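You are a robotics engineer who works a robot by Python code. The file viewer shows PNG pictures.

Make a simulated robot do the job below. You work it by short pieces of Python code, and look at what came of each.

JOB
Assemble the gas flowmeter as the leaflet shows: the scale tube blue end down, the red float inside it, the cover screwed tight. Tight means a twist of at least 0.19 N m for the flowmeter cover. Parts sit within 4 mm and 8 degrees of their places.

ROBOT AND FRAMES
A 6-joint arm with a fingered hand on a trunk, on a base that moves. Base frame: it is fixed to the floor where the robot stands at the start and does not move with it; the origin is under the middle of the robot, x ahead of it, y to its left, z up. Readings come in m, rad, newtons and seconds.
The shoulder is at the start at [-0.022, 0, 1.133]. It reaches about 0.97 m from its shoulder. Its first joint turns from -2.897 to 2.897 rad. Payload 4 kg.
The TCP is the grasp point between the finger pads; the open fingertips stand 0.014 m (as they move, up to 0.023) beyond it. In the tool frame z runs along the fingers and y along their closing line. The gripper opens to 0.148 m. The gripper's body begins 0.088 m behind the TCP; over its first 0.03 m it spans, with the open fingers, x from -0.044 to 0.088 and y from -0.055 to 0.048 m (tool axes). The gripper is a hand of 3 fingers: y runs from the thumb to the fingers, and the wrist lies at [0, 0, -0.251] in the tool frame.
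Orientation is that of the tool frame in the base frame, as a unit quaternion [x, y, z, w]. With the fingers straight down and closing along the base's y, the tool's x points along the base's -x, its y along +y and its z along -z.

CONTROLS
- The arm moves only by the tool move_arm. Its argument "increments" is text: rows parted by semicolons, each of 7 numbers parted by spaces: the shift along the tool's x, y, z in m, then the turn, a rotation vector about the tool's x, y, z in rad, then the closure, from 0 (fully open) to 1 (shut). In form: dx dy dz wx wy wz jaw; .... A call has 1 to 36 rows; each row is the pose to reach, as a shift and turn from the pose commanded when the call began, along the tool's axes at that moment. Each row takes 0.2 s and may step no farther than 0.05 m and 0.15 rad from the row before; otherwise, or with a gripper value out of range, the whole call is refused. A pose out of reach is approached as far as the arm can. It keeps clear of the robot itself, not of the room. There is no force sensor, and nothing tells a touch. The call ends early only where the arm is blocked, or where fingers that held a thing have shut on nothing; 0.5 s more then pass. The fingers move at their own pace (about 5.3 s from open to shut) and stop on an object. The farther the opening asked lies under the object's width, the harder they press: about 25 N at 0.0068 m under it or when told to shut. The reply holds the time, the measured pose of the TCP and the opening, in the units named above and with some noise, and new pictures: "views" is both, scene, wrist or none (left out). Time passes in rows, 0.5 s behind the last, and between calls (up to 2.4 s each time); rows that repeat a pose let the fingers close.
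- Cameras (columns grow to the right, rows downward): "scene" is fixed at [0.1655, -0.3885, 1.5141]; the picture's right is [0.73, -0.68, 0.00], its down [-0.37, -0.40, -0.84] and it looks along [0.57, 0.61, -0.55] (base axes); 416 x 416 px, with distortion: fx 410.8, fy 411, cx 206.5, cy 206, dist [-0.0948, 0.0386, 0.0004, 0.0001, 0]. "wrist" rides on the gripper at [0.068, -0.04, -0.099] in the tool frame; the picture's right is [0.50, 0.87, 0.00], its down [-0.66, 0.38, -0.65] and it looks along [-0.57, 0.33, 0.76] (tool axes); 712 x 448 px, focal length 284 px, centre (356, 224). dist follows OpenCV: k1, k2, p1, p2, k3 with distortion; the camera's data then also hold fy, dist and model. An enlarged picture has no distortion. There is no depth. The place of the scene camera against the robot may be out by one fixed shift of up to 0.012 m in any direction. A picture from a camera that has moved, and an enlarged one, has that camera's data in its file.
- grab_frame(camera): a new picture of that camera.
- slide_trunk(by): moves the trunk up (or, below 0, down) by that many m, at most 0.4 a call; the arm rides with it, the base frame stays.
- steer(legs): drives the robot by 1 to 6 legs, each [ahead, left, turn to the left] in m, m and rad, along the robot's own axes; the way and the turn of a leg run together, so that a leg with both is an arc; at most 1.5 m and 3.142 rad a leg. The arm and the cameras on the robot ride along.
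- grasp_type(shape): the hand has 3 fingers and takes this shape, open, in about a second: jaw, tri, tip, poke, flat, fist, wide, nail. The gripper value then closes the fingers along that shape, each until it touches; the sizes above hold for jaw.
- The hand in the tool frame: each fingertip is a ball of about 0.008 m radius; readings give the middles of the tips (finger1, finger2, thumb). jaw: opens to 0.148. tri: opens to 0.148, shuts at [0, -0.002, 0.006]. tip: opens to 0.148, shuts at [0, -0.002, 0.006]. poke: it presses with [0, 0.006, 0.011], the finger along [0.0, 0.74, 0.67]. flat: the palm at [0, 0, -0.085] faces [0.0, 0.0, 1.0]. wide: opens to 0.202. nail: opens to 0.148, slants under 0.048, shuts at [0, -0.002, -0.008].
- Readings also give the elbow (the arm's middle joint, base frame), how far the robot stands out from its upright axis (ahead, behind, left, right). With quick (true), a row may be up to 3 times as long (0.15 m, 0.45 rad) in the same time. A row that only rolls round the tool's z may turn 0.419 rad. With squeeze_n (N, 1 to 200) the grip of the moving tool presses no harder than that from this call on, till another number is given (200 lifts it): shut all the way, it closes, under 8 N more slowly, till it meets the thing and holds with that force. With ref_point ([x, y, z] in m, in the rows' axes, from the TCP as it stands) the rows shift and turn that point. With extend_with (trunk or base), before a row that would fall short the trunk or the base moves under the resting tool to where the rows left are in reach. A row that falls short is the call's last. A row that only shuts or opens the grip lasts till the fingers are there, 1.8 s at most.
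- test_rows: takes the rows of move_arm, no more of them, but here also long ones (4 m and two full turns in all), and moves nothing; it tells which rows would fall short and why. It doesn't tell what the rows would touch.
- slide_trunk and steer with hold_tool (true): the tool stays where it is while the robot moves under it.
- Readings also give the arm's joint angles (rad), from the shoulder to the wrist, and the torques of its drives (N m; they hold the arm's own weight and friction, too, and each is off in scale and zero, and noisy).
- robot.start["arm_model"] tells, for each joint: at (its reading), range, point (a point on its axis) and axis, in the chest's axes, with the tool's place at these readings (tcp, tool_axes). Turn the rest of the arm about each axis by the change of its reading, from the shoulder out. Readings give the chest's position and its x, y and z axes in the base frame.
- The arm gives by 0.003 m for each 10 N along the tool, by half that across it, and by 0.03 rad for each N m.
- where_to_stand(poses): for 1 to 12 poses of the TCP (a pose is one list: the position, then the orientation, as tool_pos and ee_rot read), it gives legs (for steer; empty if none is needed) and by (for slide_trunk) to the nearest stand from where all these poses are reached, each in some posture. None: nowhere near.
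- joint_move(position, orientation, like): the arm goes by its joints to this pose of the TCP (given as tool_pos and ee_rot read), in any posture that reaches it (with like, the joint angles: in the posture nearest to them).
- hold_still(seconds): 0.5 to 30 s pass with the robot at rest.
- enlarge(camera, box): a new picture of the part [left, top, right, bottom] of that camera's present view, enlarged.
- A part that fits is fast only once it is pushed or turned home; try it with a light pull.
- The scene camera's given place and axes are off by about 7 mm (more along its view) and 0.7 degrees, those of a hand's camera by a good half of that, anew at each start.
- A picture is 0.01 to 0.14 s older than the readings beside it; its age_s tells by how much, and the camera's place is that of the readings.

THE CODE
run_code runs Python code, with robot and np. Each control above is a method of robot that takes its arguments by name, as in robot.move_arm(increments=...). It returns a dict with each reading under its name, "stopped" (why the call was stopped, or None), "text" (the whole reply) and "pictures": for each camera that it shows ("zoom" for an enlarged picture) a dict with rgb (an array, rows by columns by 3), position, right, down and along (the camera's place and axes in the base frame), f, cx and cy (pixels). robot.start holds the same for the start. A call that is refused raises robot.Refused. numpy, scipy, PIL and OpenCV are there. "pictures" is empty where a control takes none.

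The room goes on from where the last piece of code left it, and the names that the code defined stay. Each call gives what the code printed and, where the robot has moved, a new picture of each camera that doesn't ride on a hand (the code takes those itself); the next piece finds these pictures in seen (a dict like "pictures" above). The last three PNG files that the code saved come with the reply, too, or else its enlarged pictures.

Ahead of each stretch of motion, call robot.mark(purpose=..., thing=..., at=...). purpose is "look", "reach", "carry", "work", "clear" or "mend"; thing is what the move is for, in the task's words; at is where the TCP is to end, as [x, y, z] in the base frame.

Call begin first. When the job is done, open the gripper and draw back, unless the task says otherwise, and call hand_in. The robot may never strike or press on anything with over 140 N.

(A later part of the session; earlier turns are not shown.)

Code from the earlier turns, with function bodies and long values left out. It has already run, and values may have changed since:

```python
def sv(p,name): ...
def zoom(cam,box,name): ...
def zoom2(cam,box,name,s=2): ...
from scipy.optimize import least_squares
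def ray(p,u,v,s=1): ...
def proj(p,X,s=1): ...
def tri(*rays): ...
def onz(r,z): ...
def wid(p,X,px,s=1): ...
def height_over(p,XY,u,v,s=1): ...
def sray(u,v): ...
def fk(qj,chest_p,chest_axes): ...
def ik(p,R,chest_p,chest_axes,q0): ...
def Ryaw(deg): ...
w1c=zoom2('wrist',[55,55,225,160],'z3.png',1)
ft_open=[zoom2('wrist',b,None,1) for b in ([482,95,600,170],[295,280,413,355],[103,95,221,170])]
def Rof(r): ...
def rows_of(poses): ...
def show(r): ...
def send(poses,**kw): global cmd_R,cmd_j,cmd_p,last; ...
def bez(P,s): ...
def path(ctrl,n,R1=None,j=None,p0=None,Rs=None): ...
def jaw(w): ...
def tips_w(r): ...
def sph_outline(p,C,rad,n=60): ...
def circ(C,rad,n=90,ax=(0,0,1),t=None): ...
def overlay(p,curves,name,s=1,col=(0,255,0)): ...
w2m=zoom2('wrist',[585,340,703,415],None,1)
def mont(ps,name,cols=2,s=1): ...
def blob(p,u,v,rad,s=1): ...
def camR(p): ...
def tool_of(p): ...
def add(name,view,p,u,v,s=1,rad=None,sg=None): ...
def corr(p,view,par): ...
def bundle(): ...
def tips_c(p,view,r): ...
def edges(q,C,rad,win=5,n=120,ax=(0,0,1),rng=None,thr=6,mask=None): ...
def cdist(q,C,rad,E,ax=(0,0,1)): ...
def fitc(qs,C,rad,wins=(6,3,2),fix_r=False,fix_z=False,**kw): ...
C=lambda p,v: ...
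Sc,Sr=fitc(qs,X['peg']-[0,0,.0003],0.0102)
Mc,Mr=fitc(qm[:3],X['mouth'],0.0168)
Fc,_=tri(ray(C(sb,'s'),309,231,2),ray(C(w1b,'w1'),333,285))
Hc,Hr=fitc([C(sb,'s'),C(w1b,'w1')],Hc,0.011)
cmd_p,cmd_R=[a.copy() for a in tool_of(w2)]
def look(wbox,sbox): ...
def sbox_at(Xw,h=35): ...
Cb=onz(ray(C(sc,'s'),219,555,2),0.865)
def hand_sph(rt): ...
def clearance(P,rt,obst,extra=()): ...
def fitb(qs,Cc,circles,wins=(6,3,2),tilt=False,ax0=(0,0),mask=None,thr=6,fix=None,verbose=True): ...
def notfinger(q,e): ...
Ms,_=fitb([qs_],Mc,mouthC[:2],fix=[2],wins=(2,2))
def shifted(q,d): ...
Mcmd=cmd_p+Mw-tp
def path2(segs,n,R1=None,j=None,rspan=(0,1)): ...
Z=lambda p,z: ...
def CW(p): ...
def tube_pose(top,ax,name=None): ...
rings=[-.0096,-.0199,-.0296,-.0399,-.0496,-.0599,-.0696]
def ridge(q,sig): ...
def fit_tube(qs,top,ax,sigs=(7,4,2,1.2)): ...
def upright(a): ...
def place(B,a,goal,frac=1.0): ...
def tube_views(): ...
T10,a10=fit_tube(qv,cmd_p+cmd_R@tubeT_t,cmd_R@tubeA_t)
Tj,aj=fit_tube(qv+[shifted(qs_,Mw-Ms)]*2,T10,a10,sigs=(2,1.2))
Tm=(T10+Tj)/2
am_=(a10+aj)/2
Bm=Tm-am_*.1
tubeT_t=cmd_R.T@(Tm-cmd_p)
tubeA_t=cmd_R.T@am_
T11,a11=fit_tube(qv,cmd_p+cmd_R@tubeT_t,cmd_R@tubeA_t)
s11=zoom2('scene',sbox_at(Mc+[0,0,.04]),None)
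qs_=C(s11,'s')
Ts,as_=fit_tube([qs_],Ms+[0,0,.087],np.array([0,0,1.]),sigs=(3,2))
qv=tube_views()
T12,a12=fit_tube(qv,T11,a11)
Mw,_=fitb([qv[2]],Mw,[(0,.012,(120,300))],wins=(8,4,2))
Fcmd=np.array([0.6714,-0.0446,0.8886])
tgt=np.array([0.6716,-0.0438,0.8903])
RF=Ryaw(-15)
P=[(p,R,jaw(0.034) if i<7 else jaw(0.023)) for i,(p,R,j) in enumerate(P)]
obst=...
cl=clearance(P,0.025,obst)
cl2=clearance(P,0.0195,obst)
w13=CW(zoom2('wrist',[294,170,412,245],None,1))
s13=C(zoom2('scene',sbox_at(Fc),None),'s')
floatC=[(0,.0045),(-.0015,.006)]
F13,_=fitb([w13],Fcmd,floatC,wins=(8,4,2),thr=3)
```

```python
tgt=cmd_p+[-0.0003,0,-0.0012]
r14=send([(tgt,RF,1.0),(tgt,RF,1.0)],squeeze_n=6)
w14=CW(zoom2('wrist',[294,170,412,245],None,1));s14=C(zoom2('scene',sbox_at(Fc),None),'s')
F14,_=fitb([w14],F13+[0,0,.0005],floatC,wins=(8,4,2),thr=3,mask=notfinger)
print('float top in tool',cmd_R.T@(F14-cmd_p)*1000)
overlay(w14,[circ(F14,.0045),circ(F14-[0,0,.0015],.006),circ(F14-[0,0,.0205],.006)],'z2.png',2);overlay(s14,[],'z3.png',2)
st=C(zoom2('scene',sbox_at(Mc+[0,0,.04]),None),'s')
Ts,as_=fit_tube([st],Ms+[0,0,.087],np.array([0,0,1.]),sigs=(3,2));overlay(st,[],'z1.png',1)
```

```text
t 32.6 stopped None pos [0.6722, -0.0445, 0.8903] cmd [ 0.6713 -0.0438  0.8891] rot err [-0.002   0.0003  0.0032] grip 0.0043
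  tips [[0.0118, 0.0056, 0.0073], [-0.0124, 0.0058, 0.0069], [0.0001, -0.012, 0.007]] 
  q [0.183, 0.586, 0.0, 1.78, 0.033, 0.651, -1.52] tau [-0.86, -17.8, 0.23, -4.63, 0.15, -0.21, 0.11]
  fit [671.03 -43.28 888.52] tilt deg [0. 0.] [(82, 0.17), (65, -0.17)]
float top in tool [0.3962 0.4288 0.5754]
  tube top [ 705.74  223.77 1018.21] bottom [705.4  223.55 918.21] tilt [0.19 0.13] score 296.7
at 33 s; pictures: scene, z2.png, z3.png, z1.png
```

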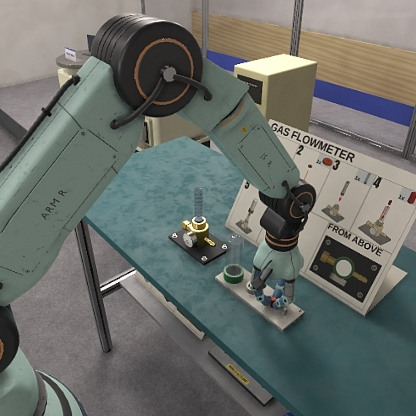

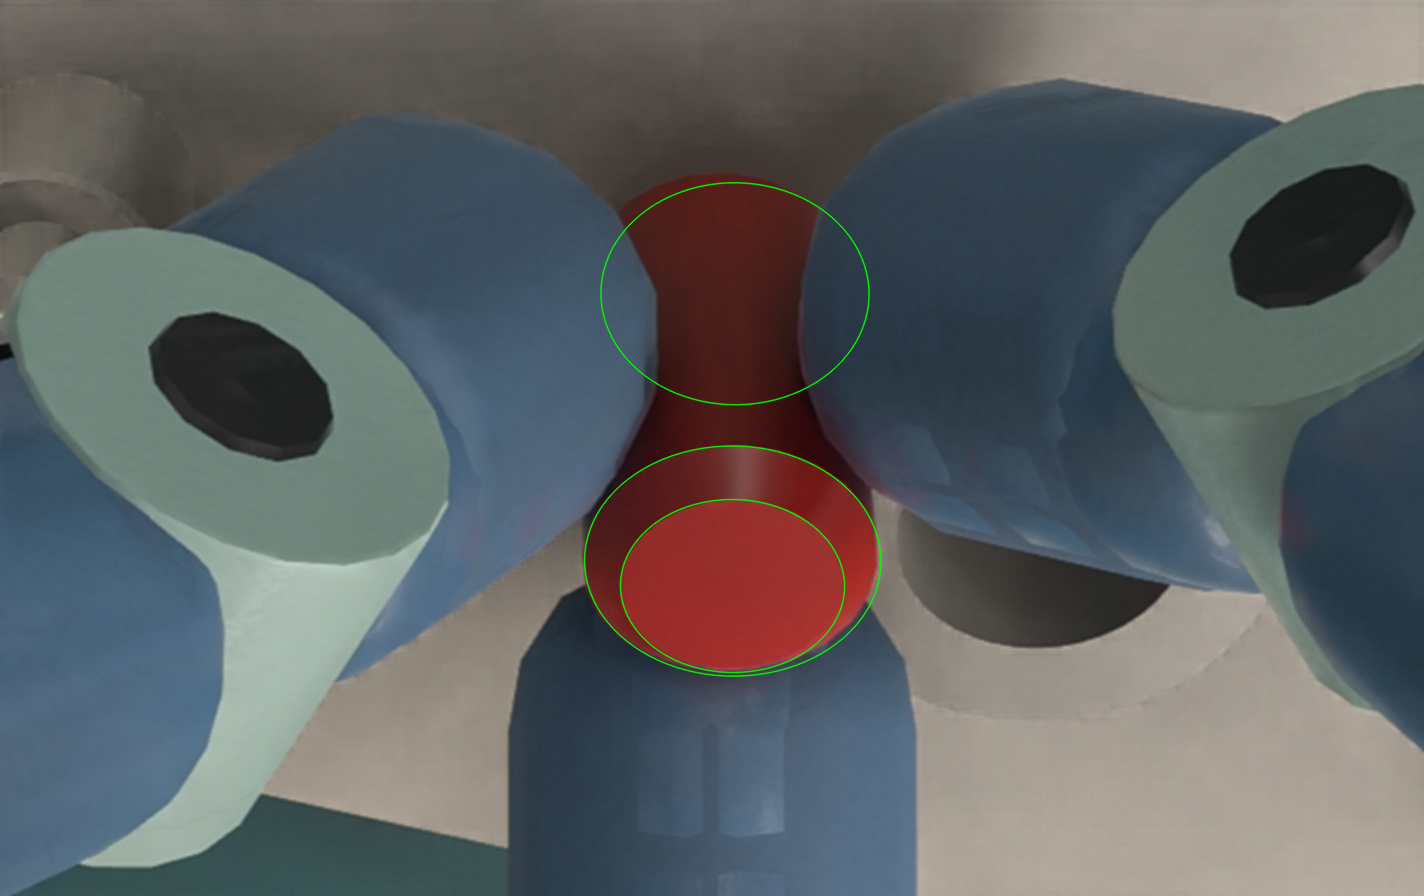

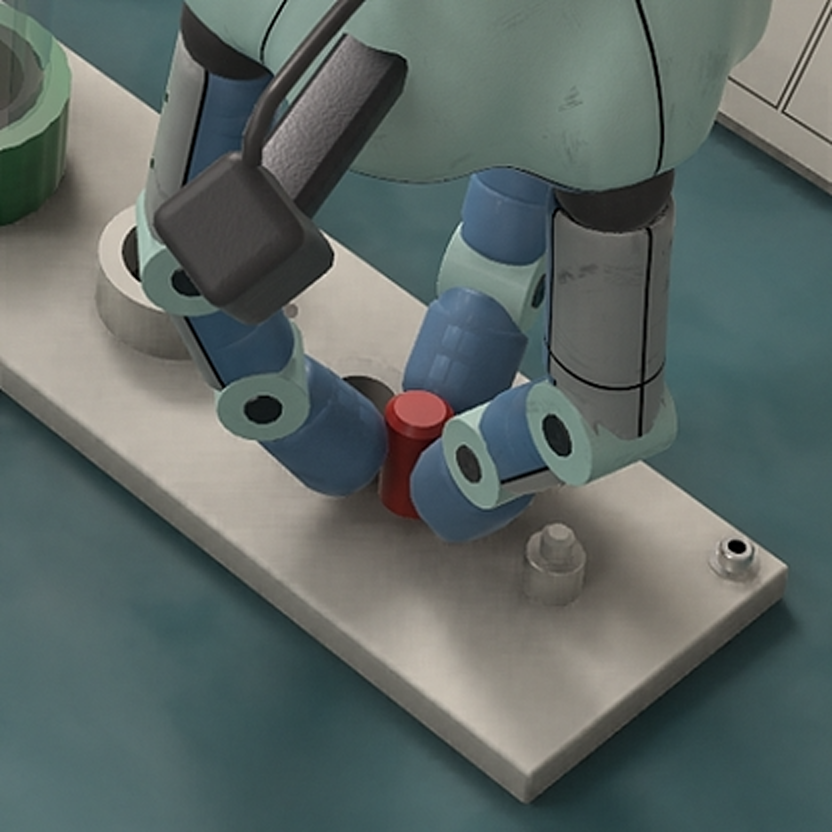

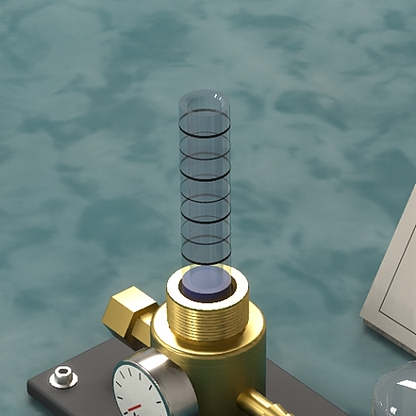

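```python
floatT_t=cmd_R.T@(F14-cmd_p)
Rt=Ryaw(5)
tgt=np.array([0.7044,0.2210,1.050])
P=path2([[cmd_p+[0,0,.05]],[Z(cmd_p,1.10),Z(tgt,1.14),Z(tgt,1.06)],[tgt]],17,Rt,rspan=(0.25,0.85))
cl=clearance(P,0.013,{k:obst[k] for k in('tube','cover')},extra=[(np.array([0,0,.017]),.007)]);print(cl)
assert cl['cover']>0.015 and cl['tube']>0.005
robot.mark(purpose='carry',thing='red float',at=[0.7044,0.221,1.038])
r15=send(P)
w15=CW(zoom2('wrist',[294,125,412,200],None,1));w15b=CW(zoom2('wrist',[294,165,412,240],None,1));w15c=CW(zoom2('wrist',[294,85,412,160],None,1));s15=C(zoom2('scene',sbox_at(Mc+[0,0,.07]),None),'s')
F15,_=fitb([w15b],cmd_p+cmd_R@floatT_t,floatC,wins=(10,4,2),thr=3,mask=notfinger)
print('float top in tool',cmd_R.T@(F15-cmd_p)*1000)
T15,a15=fit_tube([w15,w15c],T12,a12)
overlay(w15,[circ(T15,.01),circ(T15-a15*.001,.00675)],'z1.png',2)
overlay(w15b,[circ(F15,.0045),circ(F15-[0,0,.0015],.006),circ(F15-[0,0,.0205],.006)],'z2.png',2);overlay(s15,[],'z3.png',3)
```

```text
{'tube': np.float64(0.006), 'cover': np.float64(0.0562)}
t 36.3 stopped None pos [0.7028, 0.2206, 1.0513] cmd [0.7044 0.221  1.05  ] rot err [ 0.0022 -0.0039 -0.0012] grip 0.0058
  tips [[0.0098, 0.0054, 0.0068], [-0.0115, 0.0064, 0.0059], [0.0003, -0.0109, 0.0067]] 
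  q [-0.325, 0.459, 0.0, 1.468, -0.044, 1.091, -1.316] tau [-1.15, -18.67, 0.39, -6.81, -0.01, -0.36, 0.01]
  fit [ 704.21  221.72 1049.84] tilt deg [0. 0.] [(107, -0.02), (35, 0.06)]
float top in tool [0.1293 0.737  0.1573]
  tube top [ 704.95  221.64 1019.35] bottom [704.45 221.64 919.35] tilt [0.29 0.  ] score 276.7
at 36 s; pictures: scene, z1.png, z2.png, z3.png
```

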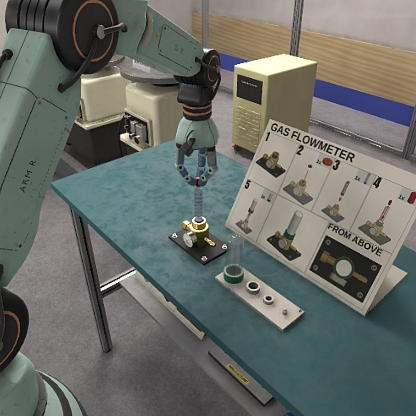

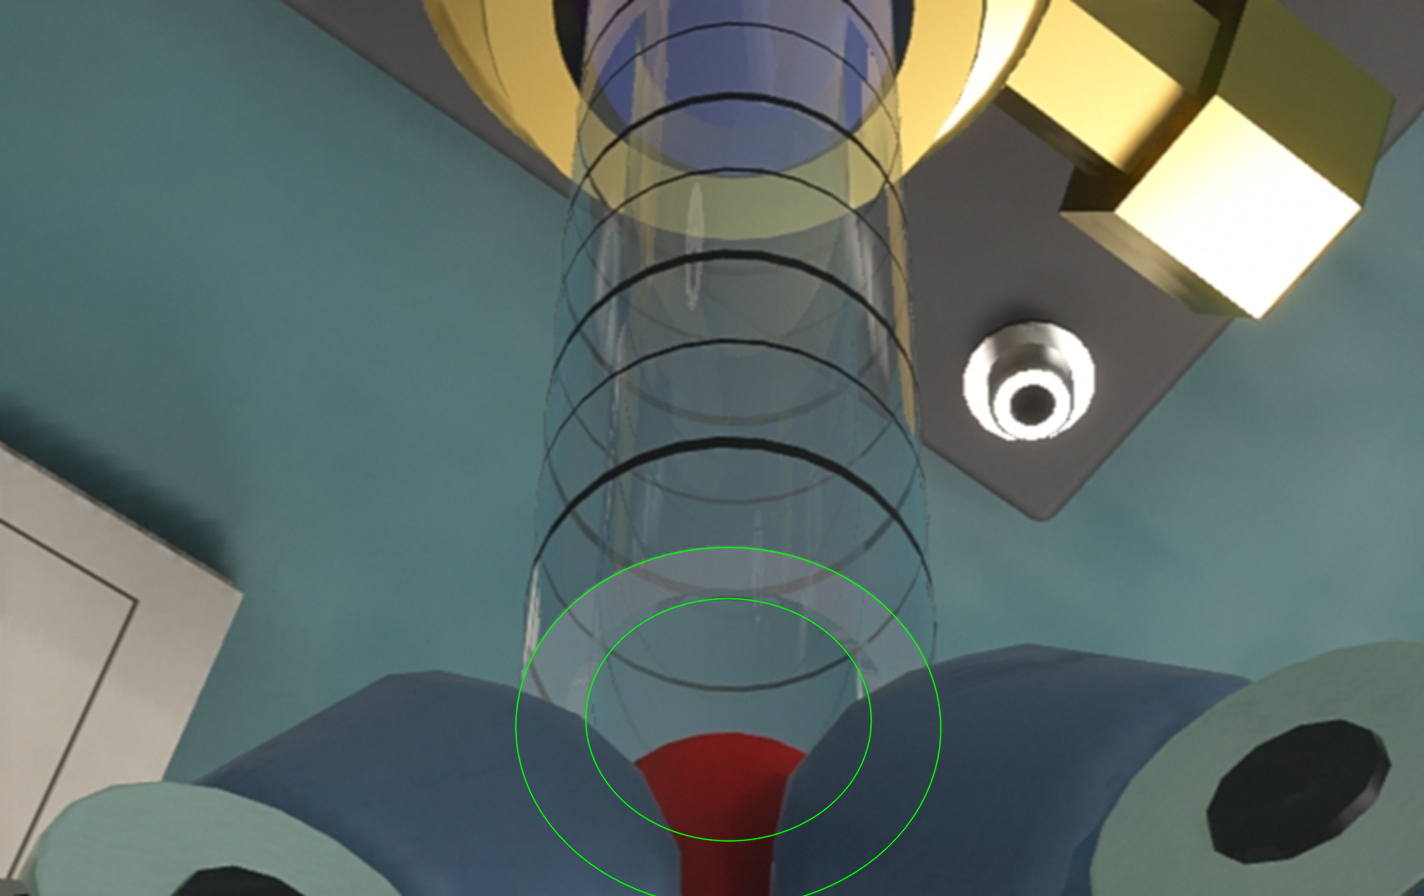

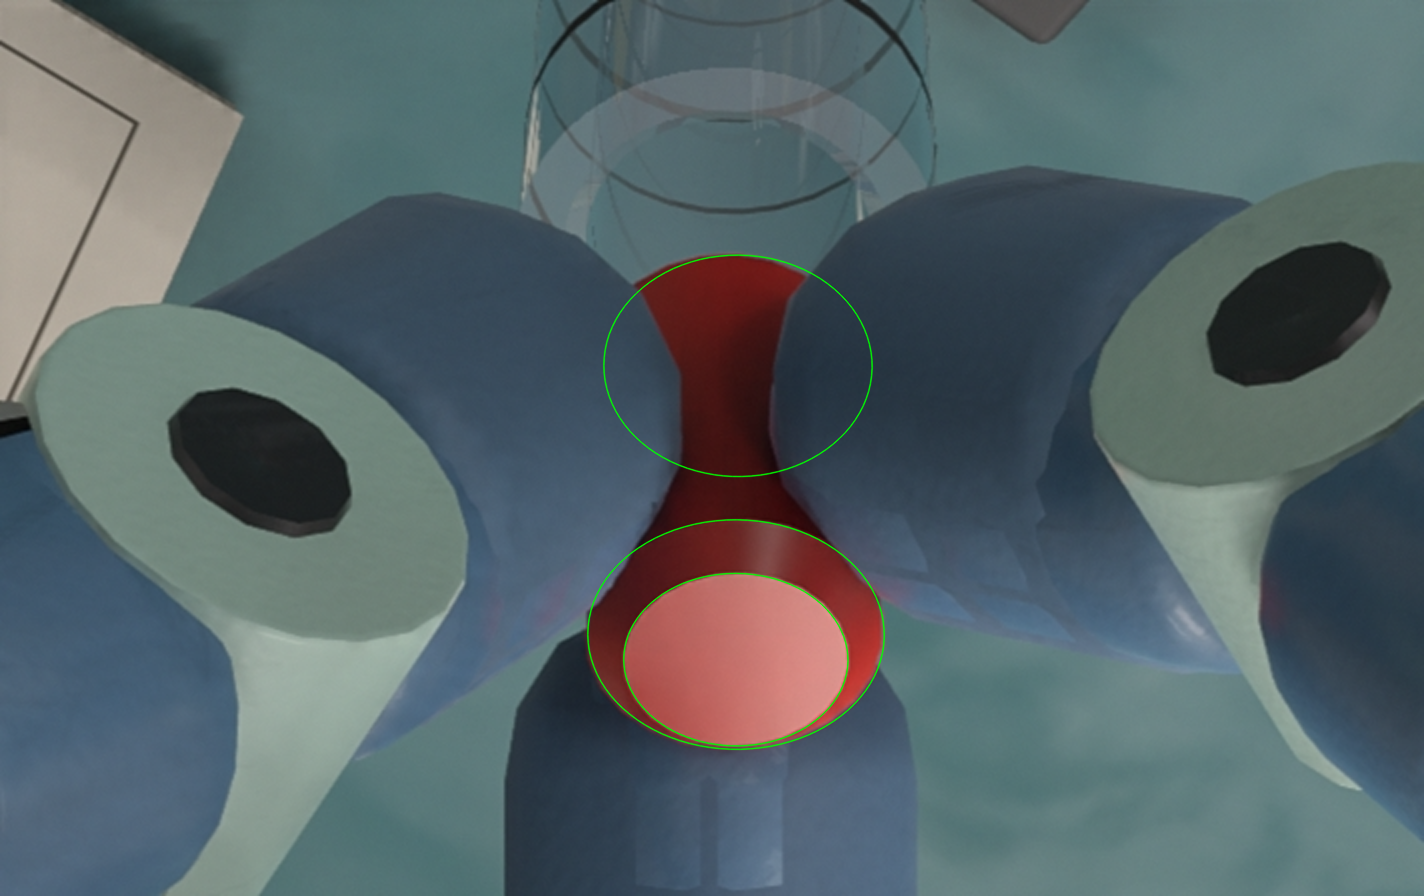

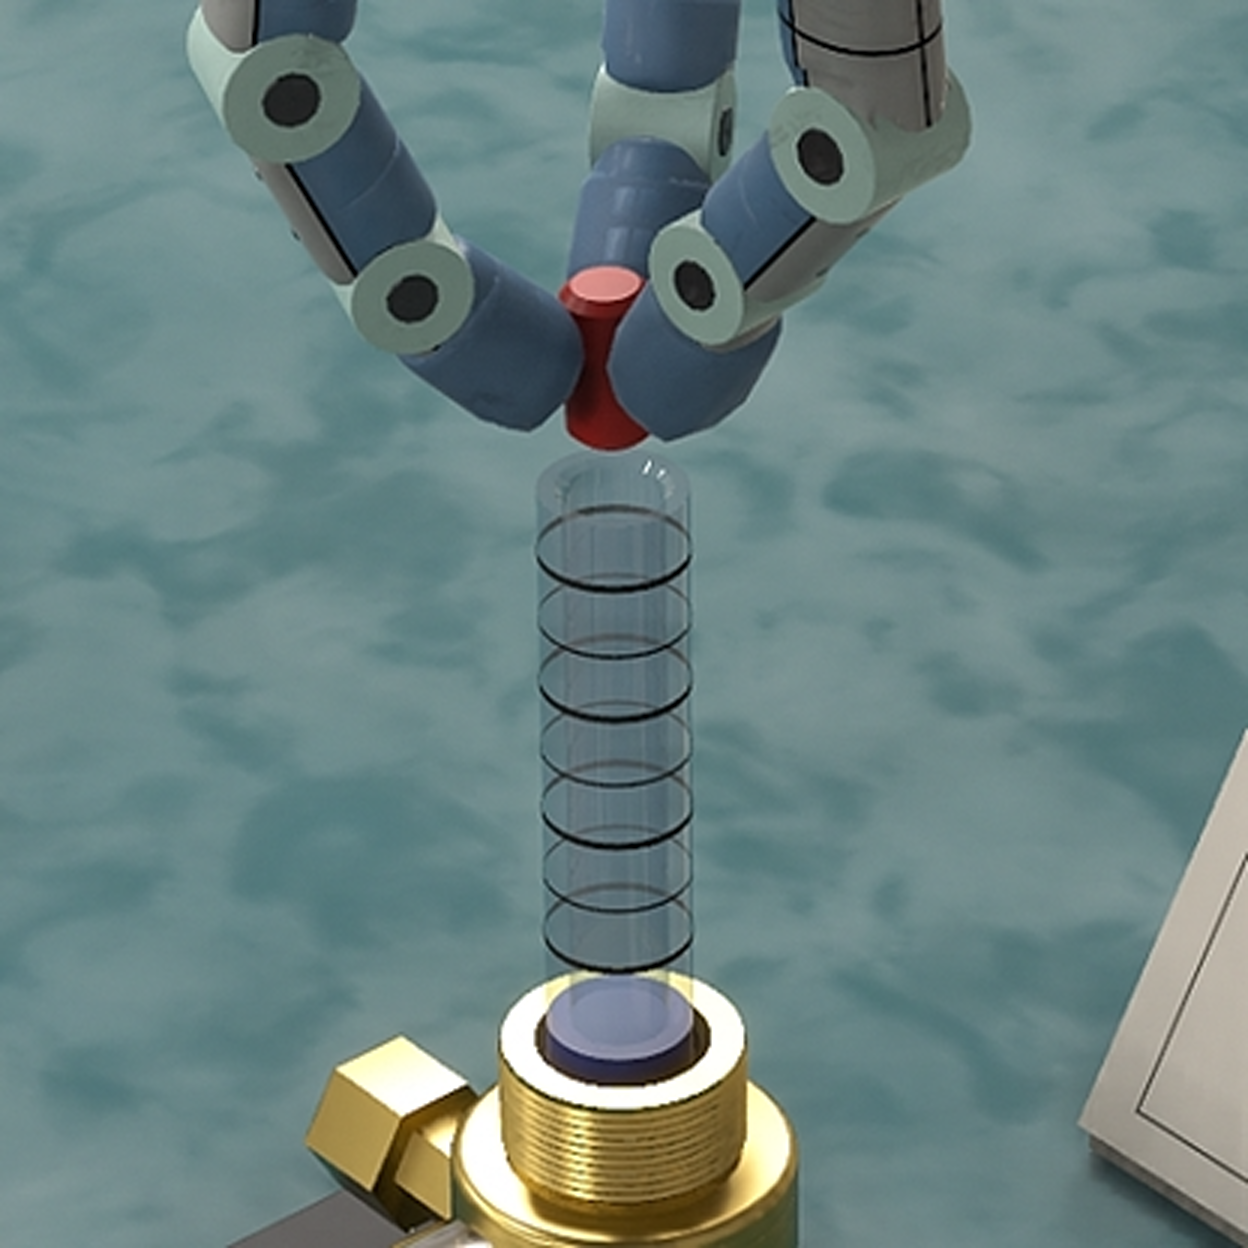

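```python
d=np.array([0.00055,0.00015,0]);tgt=cmd_p+d+[0,0,-0.0122]
r16=send(path([cmd_p+d+[0,0,-.002],tgt],5))
w16=CW(zoom2('wrist',[294,165,412,240],None,1));w16c=CW(zoom2('wrist',[294,105,412,180],None,1));s16=C(zoom2('scene',sbox_at(Mc+[0,0,.07]),None),'s')
F16,_=fitb([w16],F15+d-[0,0,.0122],floatC,wins=(10,4,2),thr=3,mask=notfinger)
T16,a16=fit_tube([w16,w16c],T15,a15)
print((F16-T16)*1000)
overlay(w16,[circ(T16,.01),circ(F16,.0045),circ(F16-[0,0,.0205],.006)],'z2.png',1);overlay(s16,[],'z3.png',3)
```

```text
t 37.7 stopped None pos [0.7046, 0.2196, 1.0374] cmd [0.705  0.2212 1.0378] rot err [ 0.0022 -0.0039 -0.0012] grip 0.0057
  tips [[0.0114, 0.0054, 0.0071], [-0.0115, 0.0064, 0.0059], [0.0003, -0.0109, 0.0067]] 
  q [-0.321, 0.476, 0.0, 1.478, -0.044, 1.065, -1.318] tau [-1.18, -18.26, 0.42, -6.99, -0.01, -0.31, 0.05]
  fit [ 704.51  221.64 1037.73] tilt deg [0. 0.] [(111, -0.03), (40, 0.19)]
  tube top [723.88 235.5  978.87] bottom [710.99 228.23 879.97] tilt [7.38 4.17] score 150.8
[-19.3674 -13.8619  58.8648]
at 38 s; pictures: scene, z2.png, z3.png
```

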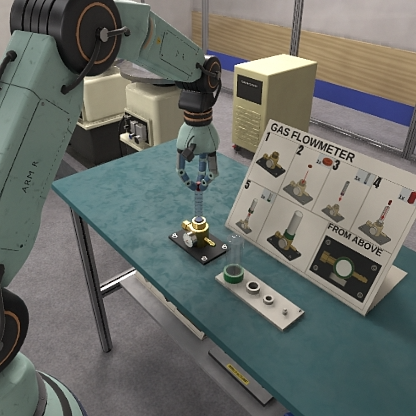

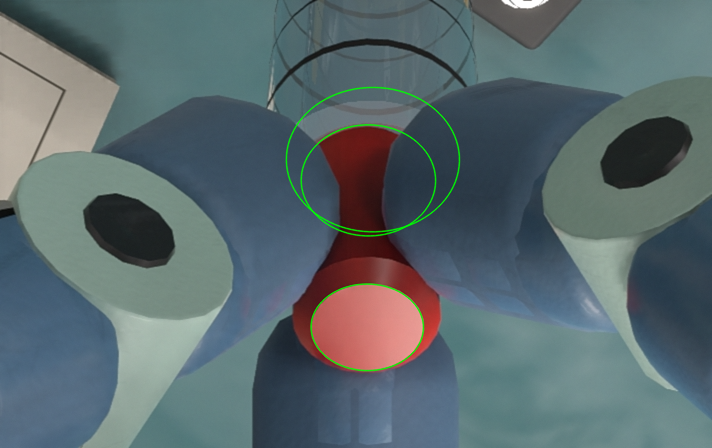

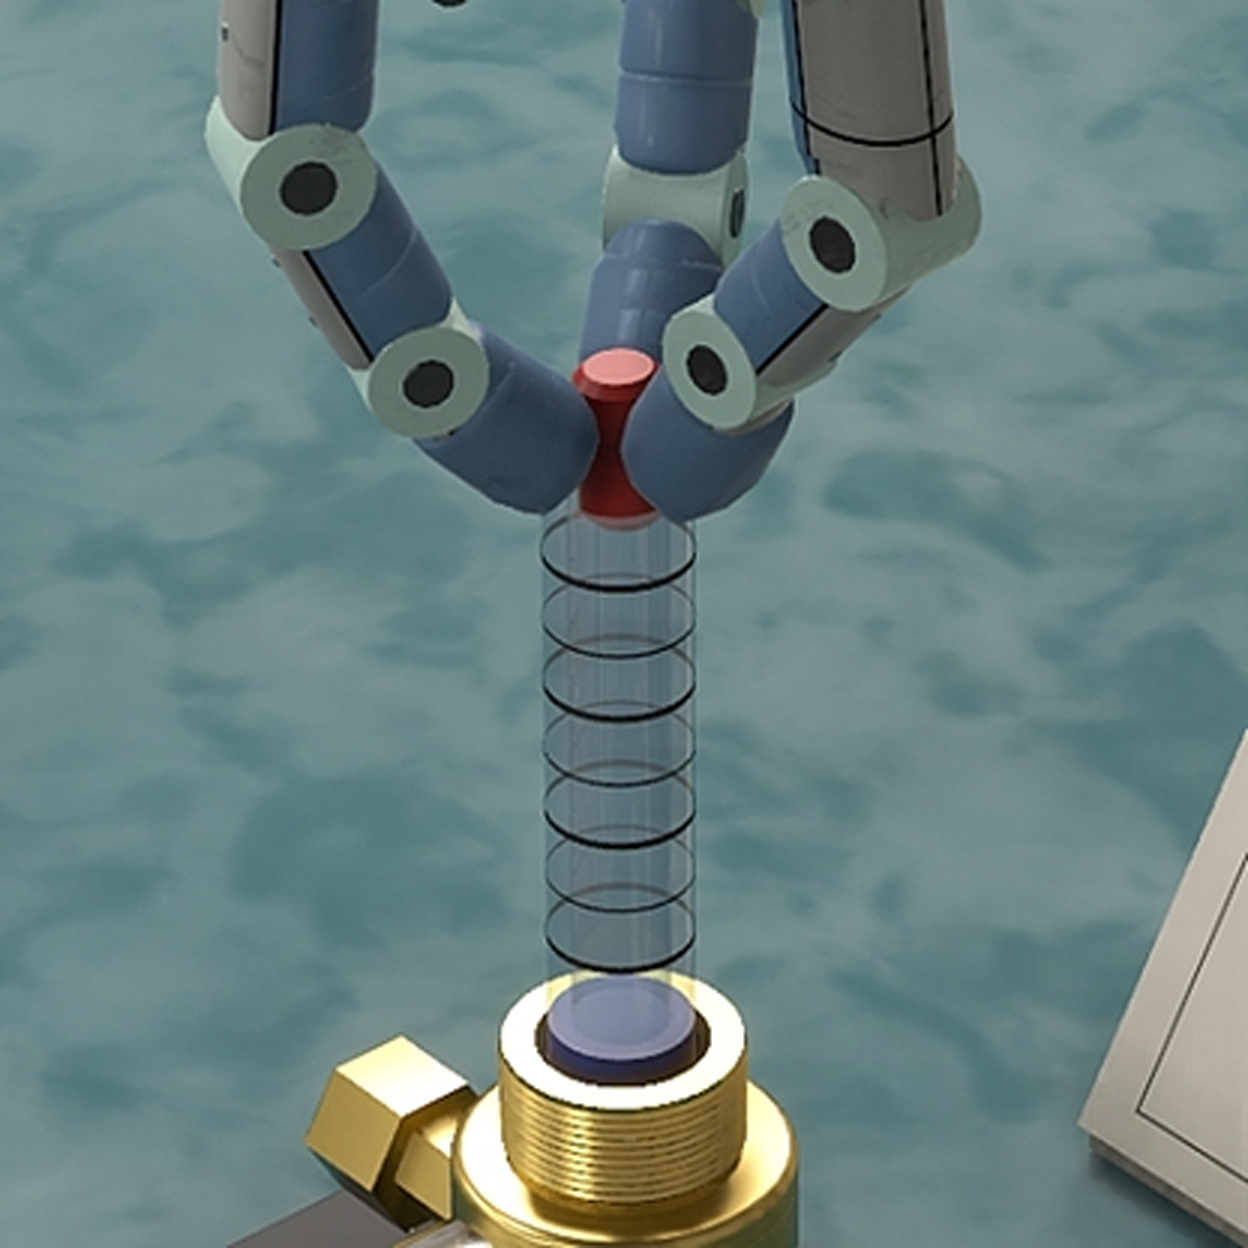

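```python
robot.mark(purpose='clear',thing='red float',at=cmd_p.tolist())
r17=send([(cmd_p,cmd_R,jaw(0.026))])
w17=CW(zoom2('wrist',[294,150,412,225],None,1));w17c=CW(zoom2('wrist',[294,95,412,170],None,1));s17=C(zoom2('scene',sbox_at(Mc+[0,0,.06]),None),'s')
T17,a17=fit_tube([w17,w17c],T15,a15,sigs=(4,2,1.2))
overlay(w17,[circ(T17,.01)],'z1.png',1);overlay(s17,[],'z2.png',3)
sC=C(zoom2('scene',sbox_at(Z(Cb,.925)),None),'s')
overlay(sC,[],'z3.png',3)
```

```text
t 38.8 stopped None pos [0.7045, 0.2195, 1.0374] cmd [0.705  0.2212 1.0378] rot err [ 0.0022 -0.0039 -0.0012] grip 0.0257
  tips [[0.0185, 0.0093, 0.0068], [-0.0179, 0.0099, 0.0054], [-0.0001, -0.0208, 0.0056]] 
  q [-0.321, 0.476, 0.0, 1.478, -0.044, 1.065, -1.318] tau [-1.49, -17.7, 0.65, -6.45, -0.06, -0.27, 0.17]
  tube top [ 704.08  221.95 1019.91] bottom [703.59 221.96 919.91] tilt [ 0.28 -0.  ] score 253.1
at 39 s; pictures: scene, z1.png, z2.png, z3.png
```

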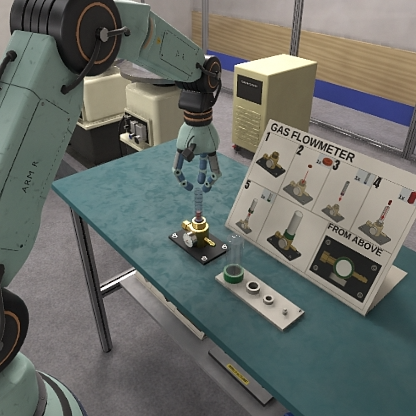

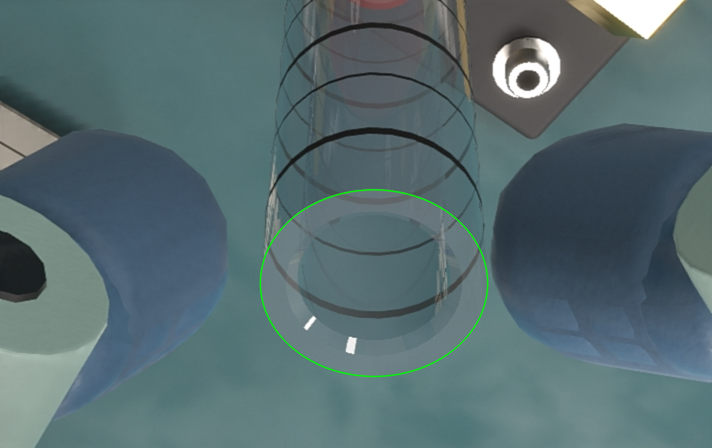

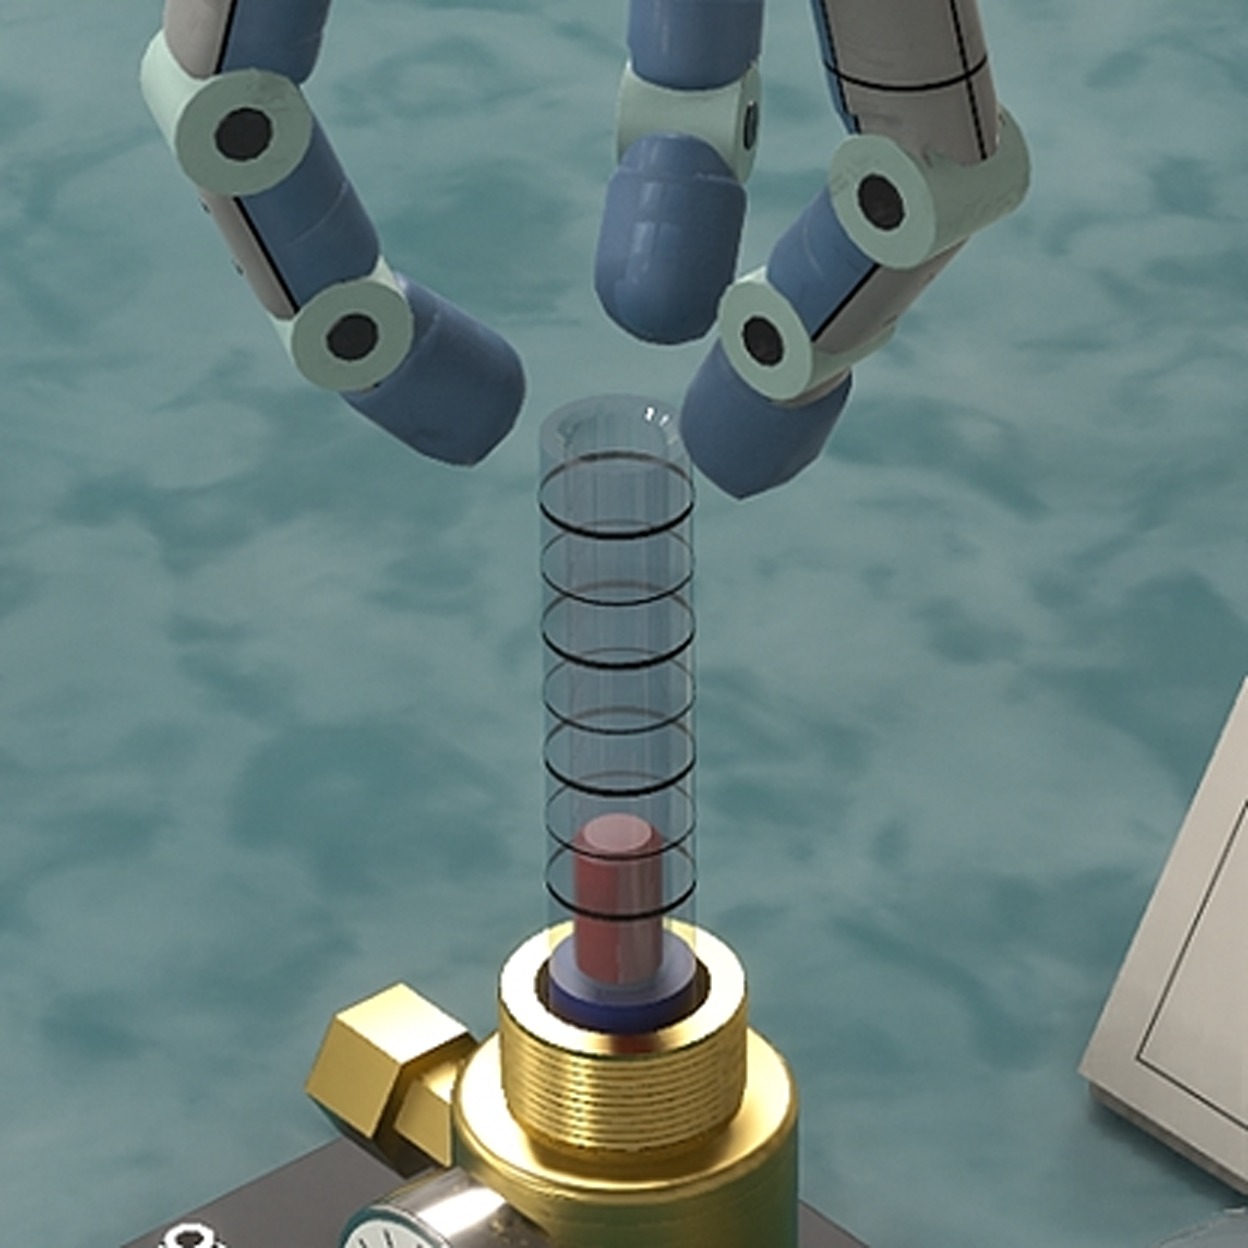

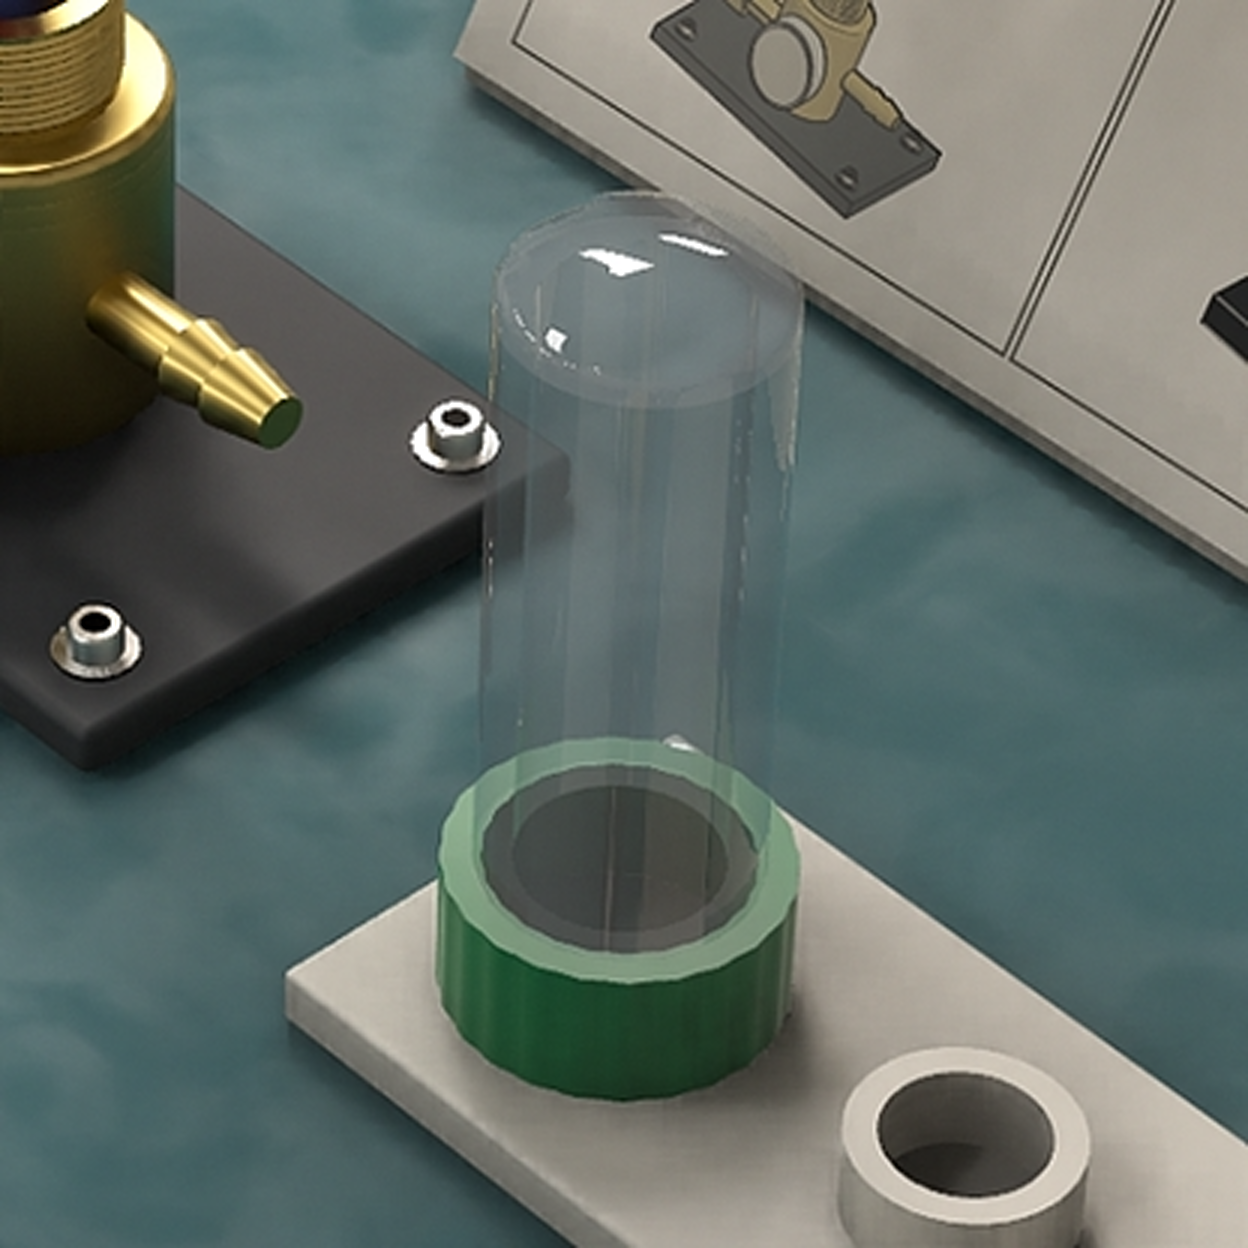

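```python
N0=onz(ray(sC,620,858,3),0.8863);print(N0)
qs=[sC,C(w1c,'w1'),C(ft_open[2],'w1')]
Nc,Nr=fitc(qs,N0,0.0218,wins=(6,3,2),thr=3)
Ni,Nir=fitc([sC],Nc,0.0167,wins=(3,2),fix_z=True,thr=3)
Ni2,Nir2=fitc([sC],Nc,0.013,wins=(3,2),fix_z=True,thr=1)
E=edges(sC,Z(Nc,.8663),Nr,6,rng=(170,270))
print('bottom z',least_squares(lambda y:cdist(sC,Z(Nc,y[0]),Nr,E),[.8663],loss='cauchy').x)
print('dome ring',height_over(sC,Nc,649,312,3), 'w2m',height_over(C(w2m,'w2'),Nc,238,351,1))
Dc,Dr=fitc([sC,C(w2m,'w2')],height_over(sC,Nc,649,312,3),0.018,wins=(6,3,2),thr=1)
overlay(sC,[circ(Nc,Nr),circ(Ni,Nir),circ(Ni2,Nir2),circ(Z(Nc,.8663),Nr),circ(Dc,Dr),circ(Z(Dc,.985),.008)],'z1.png',3)
overlay(qs[1],[circ(Nc,Nr),circ(Z(Nc,.8663),Nr)],'z2.png',1)
wf=robot.grab_frame(camera='wrist')['pictures']['wrist'];sv(wf,'z3.png')
print(r17['text'])
```

```text
[0.6752 0.0738 0.8863]
  fit [675.53  74.01 886.05] dia 45.11 [(120, 0.2), (76, 0.3), (54, 0.43)]
  fit [675.48  74.05 886.05] dia 34.83 [(120, 0.15)]
  fit [675.42  73.99 886.05] dia 26.99 [(120, 0.08)]
bottom z [0.866]
dome ring [0.6757 0.0738 0.9729] w2m [0.6749 0.0742 0.9733]
  fit [675.27  73.55 973.57] dia 37.21 [(120, 0.32), (99, 0.33)]
clock: 38.8
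tool_pos: [0.7045, 0.2195, 1.0374]
ee_rot: [-0.043, 0.999, 0.001, 0.002]
grip_width: 0.0257
shape: jaw
fingertips: [[0.0185, 0.0093, 0.0068], [-0.0179, 0.0099, 0.0054], [-0.0001, -0.0208, 0.0056]]
joint angles: [-0.321, 0.476, 0.0, 1.478, -0.044, 1.065, -1.318]
joint torques: [-1.49, -17.7, 0.65, -6.45, -0.06, -0.27, 0.17]
elbow: [0.3985, 0.1153, 1.4219]
joints allow a turn about the tool's z of: [4.189, -1.571]
trunk travel left (down, up): [-0.282, 0.035]
robot x, y, heading: [0.1902, 0.0506, -0.001]
stands out: [0.572, 0.273, 0.35, 0.26]
chest position: [0.137, 0.0509, 1.1376]
chest axes: [[0.9922, -0.0019, -0.1244], [0.0019, 1.0, 0.0], [0.1244, -0.0002, 0.9922]]
at 39 s; pictures: z1.png, z2.png, z3.png
```

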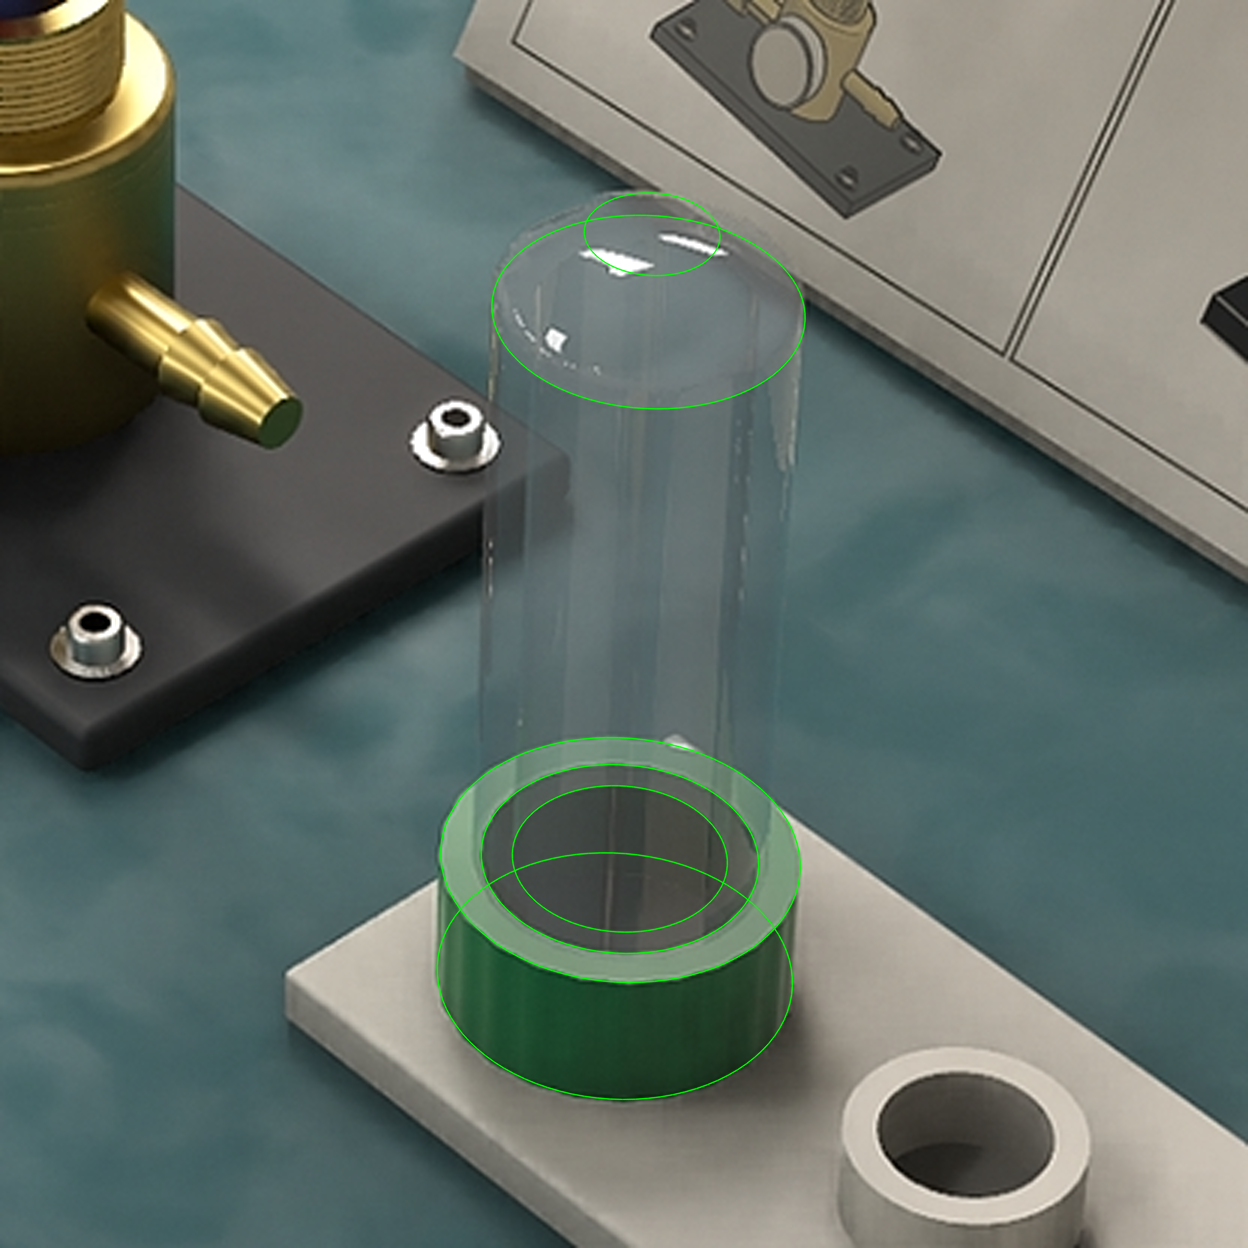

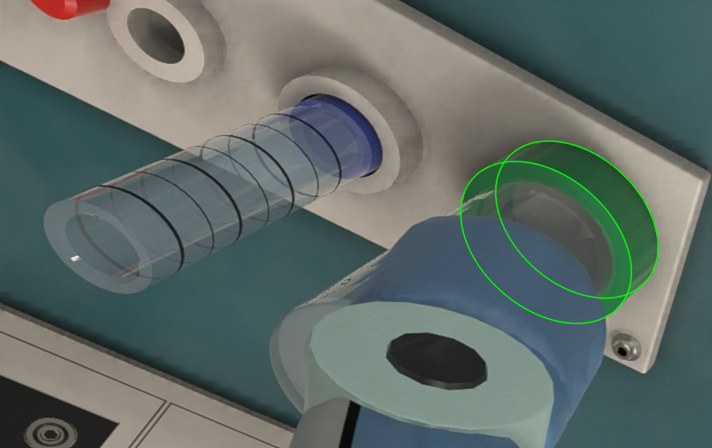

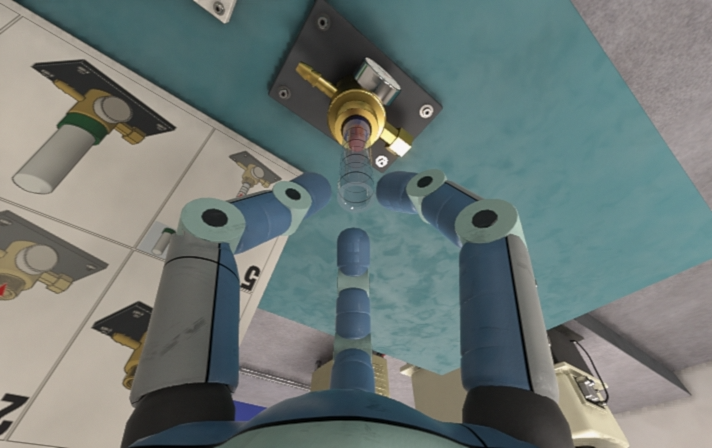

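```python
tgt=np.array([0.6752,0.0738,0.918]);Rt=Ryaw(75)
P=path2([[Z(cmd_p,1.075),Z(tgt,1.085),Z(tgt,1.015)],[tgt]],16,Rt,jaw(0.054),rspan=(0.06,0.85))
obst['cover']=(Nc,.0186,.987)
cl=clearance(P,0.035,{k:obst[k] for k in('tube','cover')});print(cl)
print(robot.test_rows(increments=rows_of(P))['text'])
assert cl['cover']>0.004
robot.mark(purpose='reach',thing='cover',at=tgt.tolist())
r18=send(P)
w18=CW(zoom2('wrist',[279,118,429,212],None,1));w18t=CW(zoom2('wrist',[214,250,494,426],None,1));s18=C(zoom2('scene',sbox_at(Z(Cb,.925)),None),'s')
az=285
N18,_=fitb([w18],Nc,[(0,.02255,(az-60,az+60)),(0,.0174),(-.02,.02255,(az-70,az+70))],wins=(10,4,2),thr=3,mask=notfinger)
print('nut top rel',(N18-cmd_p)*1000,'in tool',cmd_R.T@(N18-cmd_p)*1000)
overlay(w18,[circ(N18,.02255),circ(N18,.0174),circ(N18-[0,0,.02],.02255)],'z1.png',2)
overlay(w18t,[circ(N18+[0,0,.087],.0185)],'z2.png',1)
overlay(s18,[circ(Nc,Nr)],'z3.png',2)
```

```text
{'tube': np.float64(0.0165), 'cover': np.float64(0.0056)}
every row is in reach
fingertips at the last pose, as now bent (base frame): [[0.66, 0.059, 0.913], [0.67, 0.095, 0.913], [0.695, 0.069, 0.913]]
t 42.3 stopped None pos [0.6751, 0.0737, 0.9187] cmd [0.6752 0.0738 0.918 ] rot err [ 0.0012 -0.0016 -0.0048] grip 0.0537
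  tips [[0.0315, 0.0169, 0.0063], [-0.0303, 0.0171, 0.0063], [0.0001, -0.0355, 0.0053]] 
  q [-0.049, 0.524, 0.0, 1.792, -0.01, 0.7, -2.822] tau [-0.8, -18.3, 0.33, -4.92, -0.03, -0.4, 0.19]
  fit [675.3   74.32 886.22] tilt deg [0. 0.] [(40, -0.45), (119, 0.04), (46, 0.09)]
nut top rel [  0.103    0.5186 -31.7791] in tool [-0.5275  0.0347 31.7791]
at 42 s; pictures: scene, z1.png, z2.png, z3.png
```

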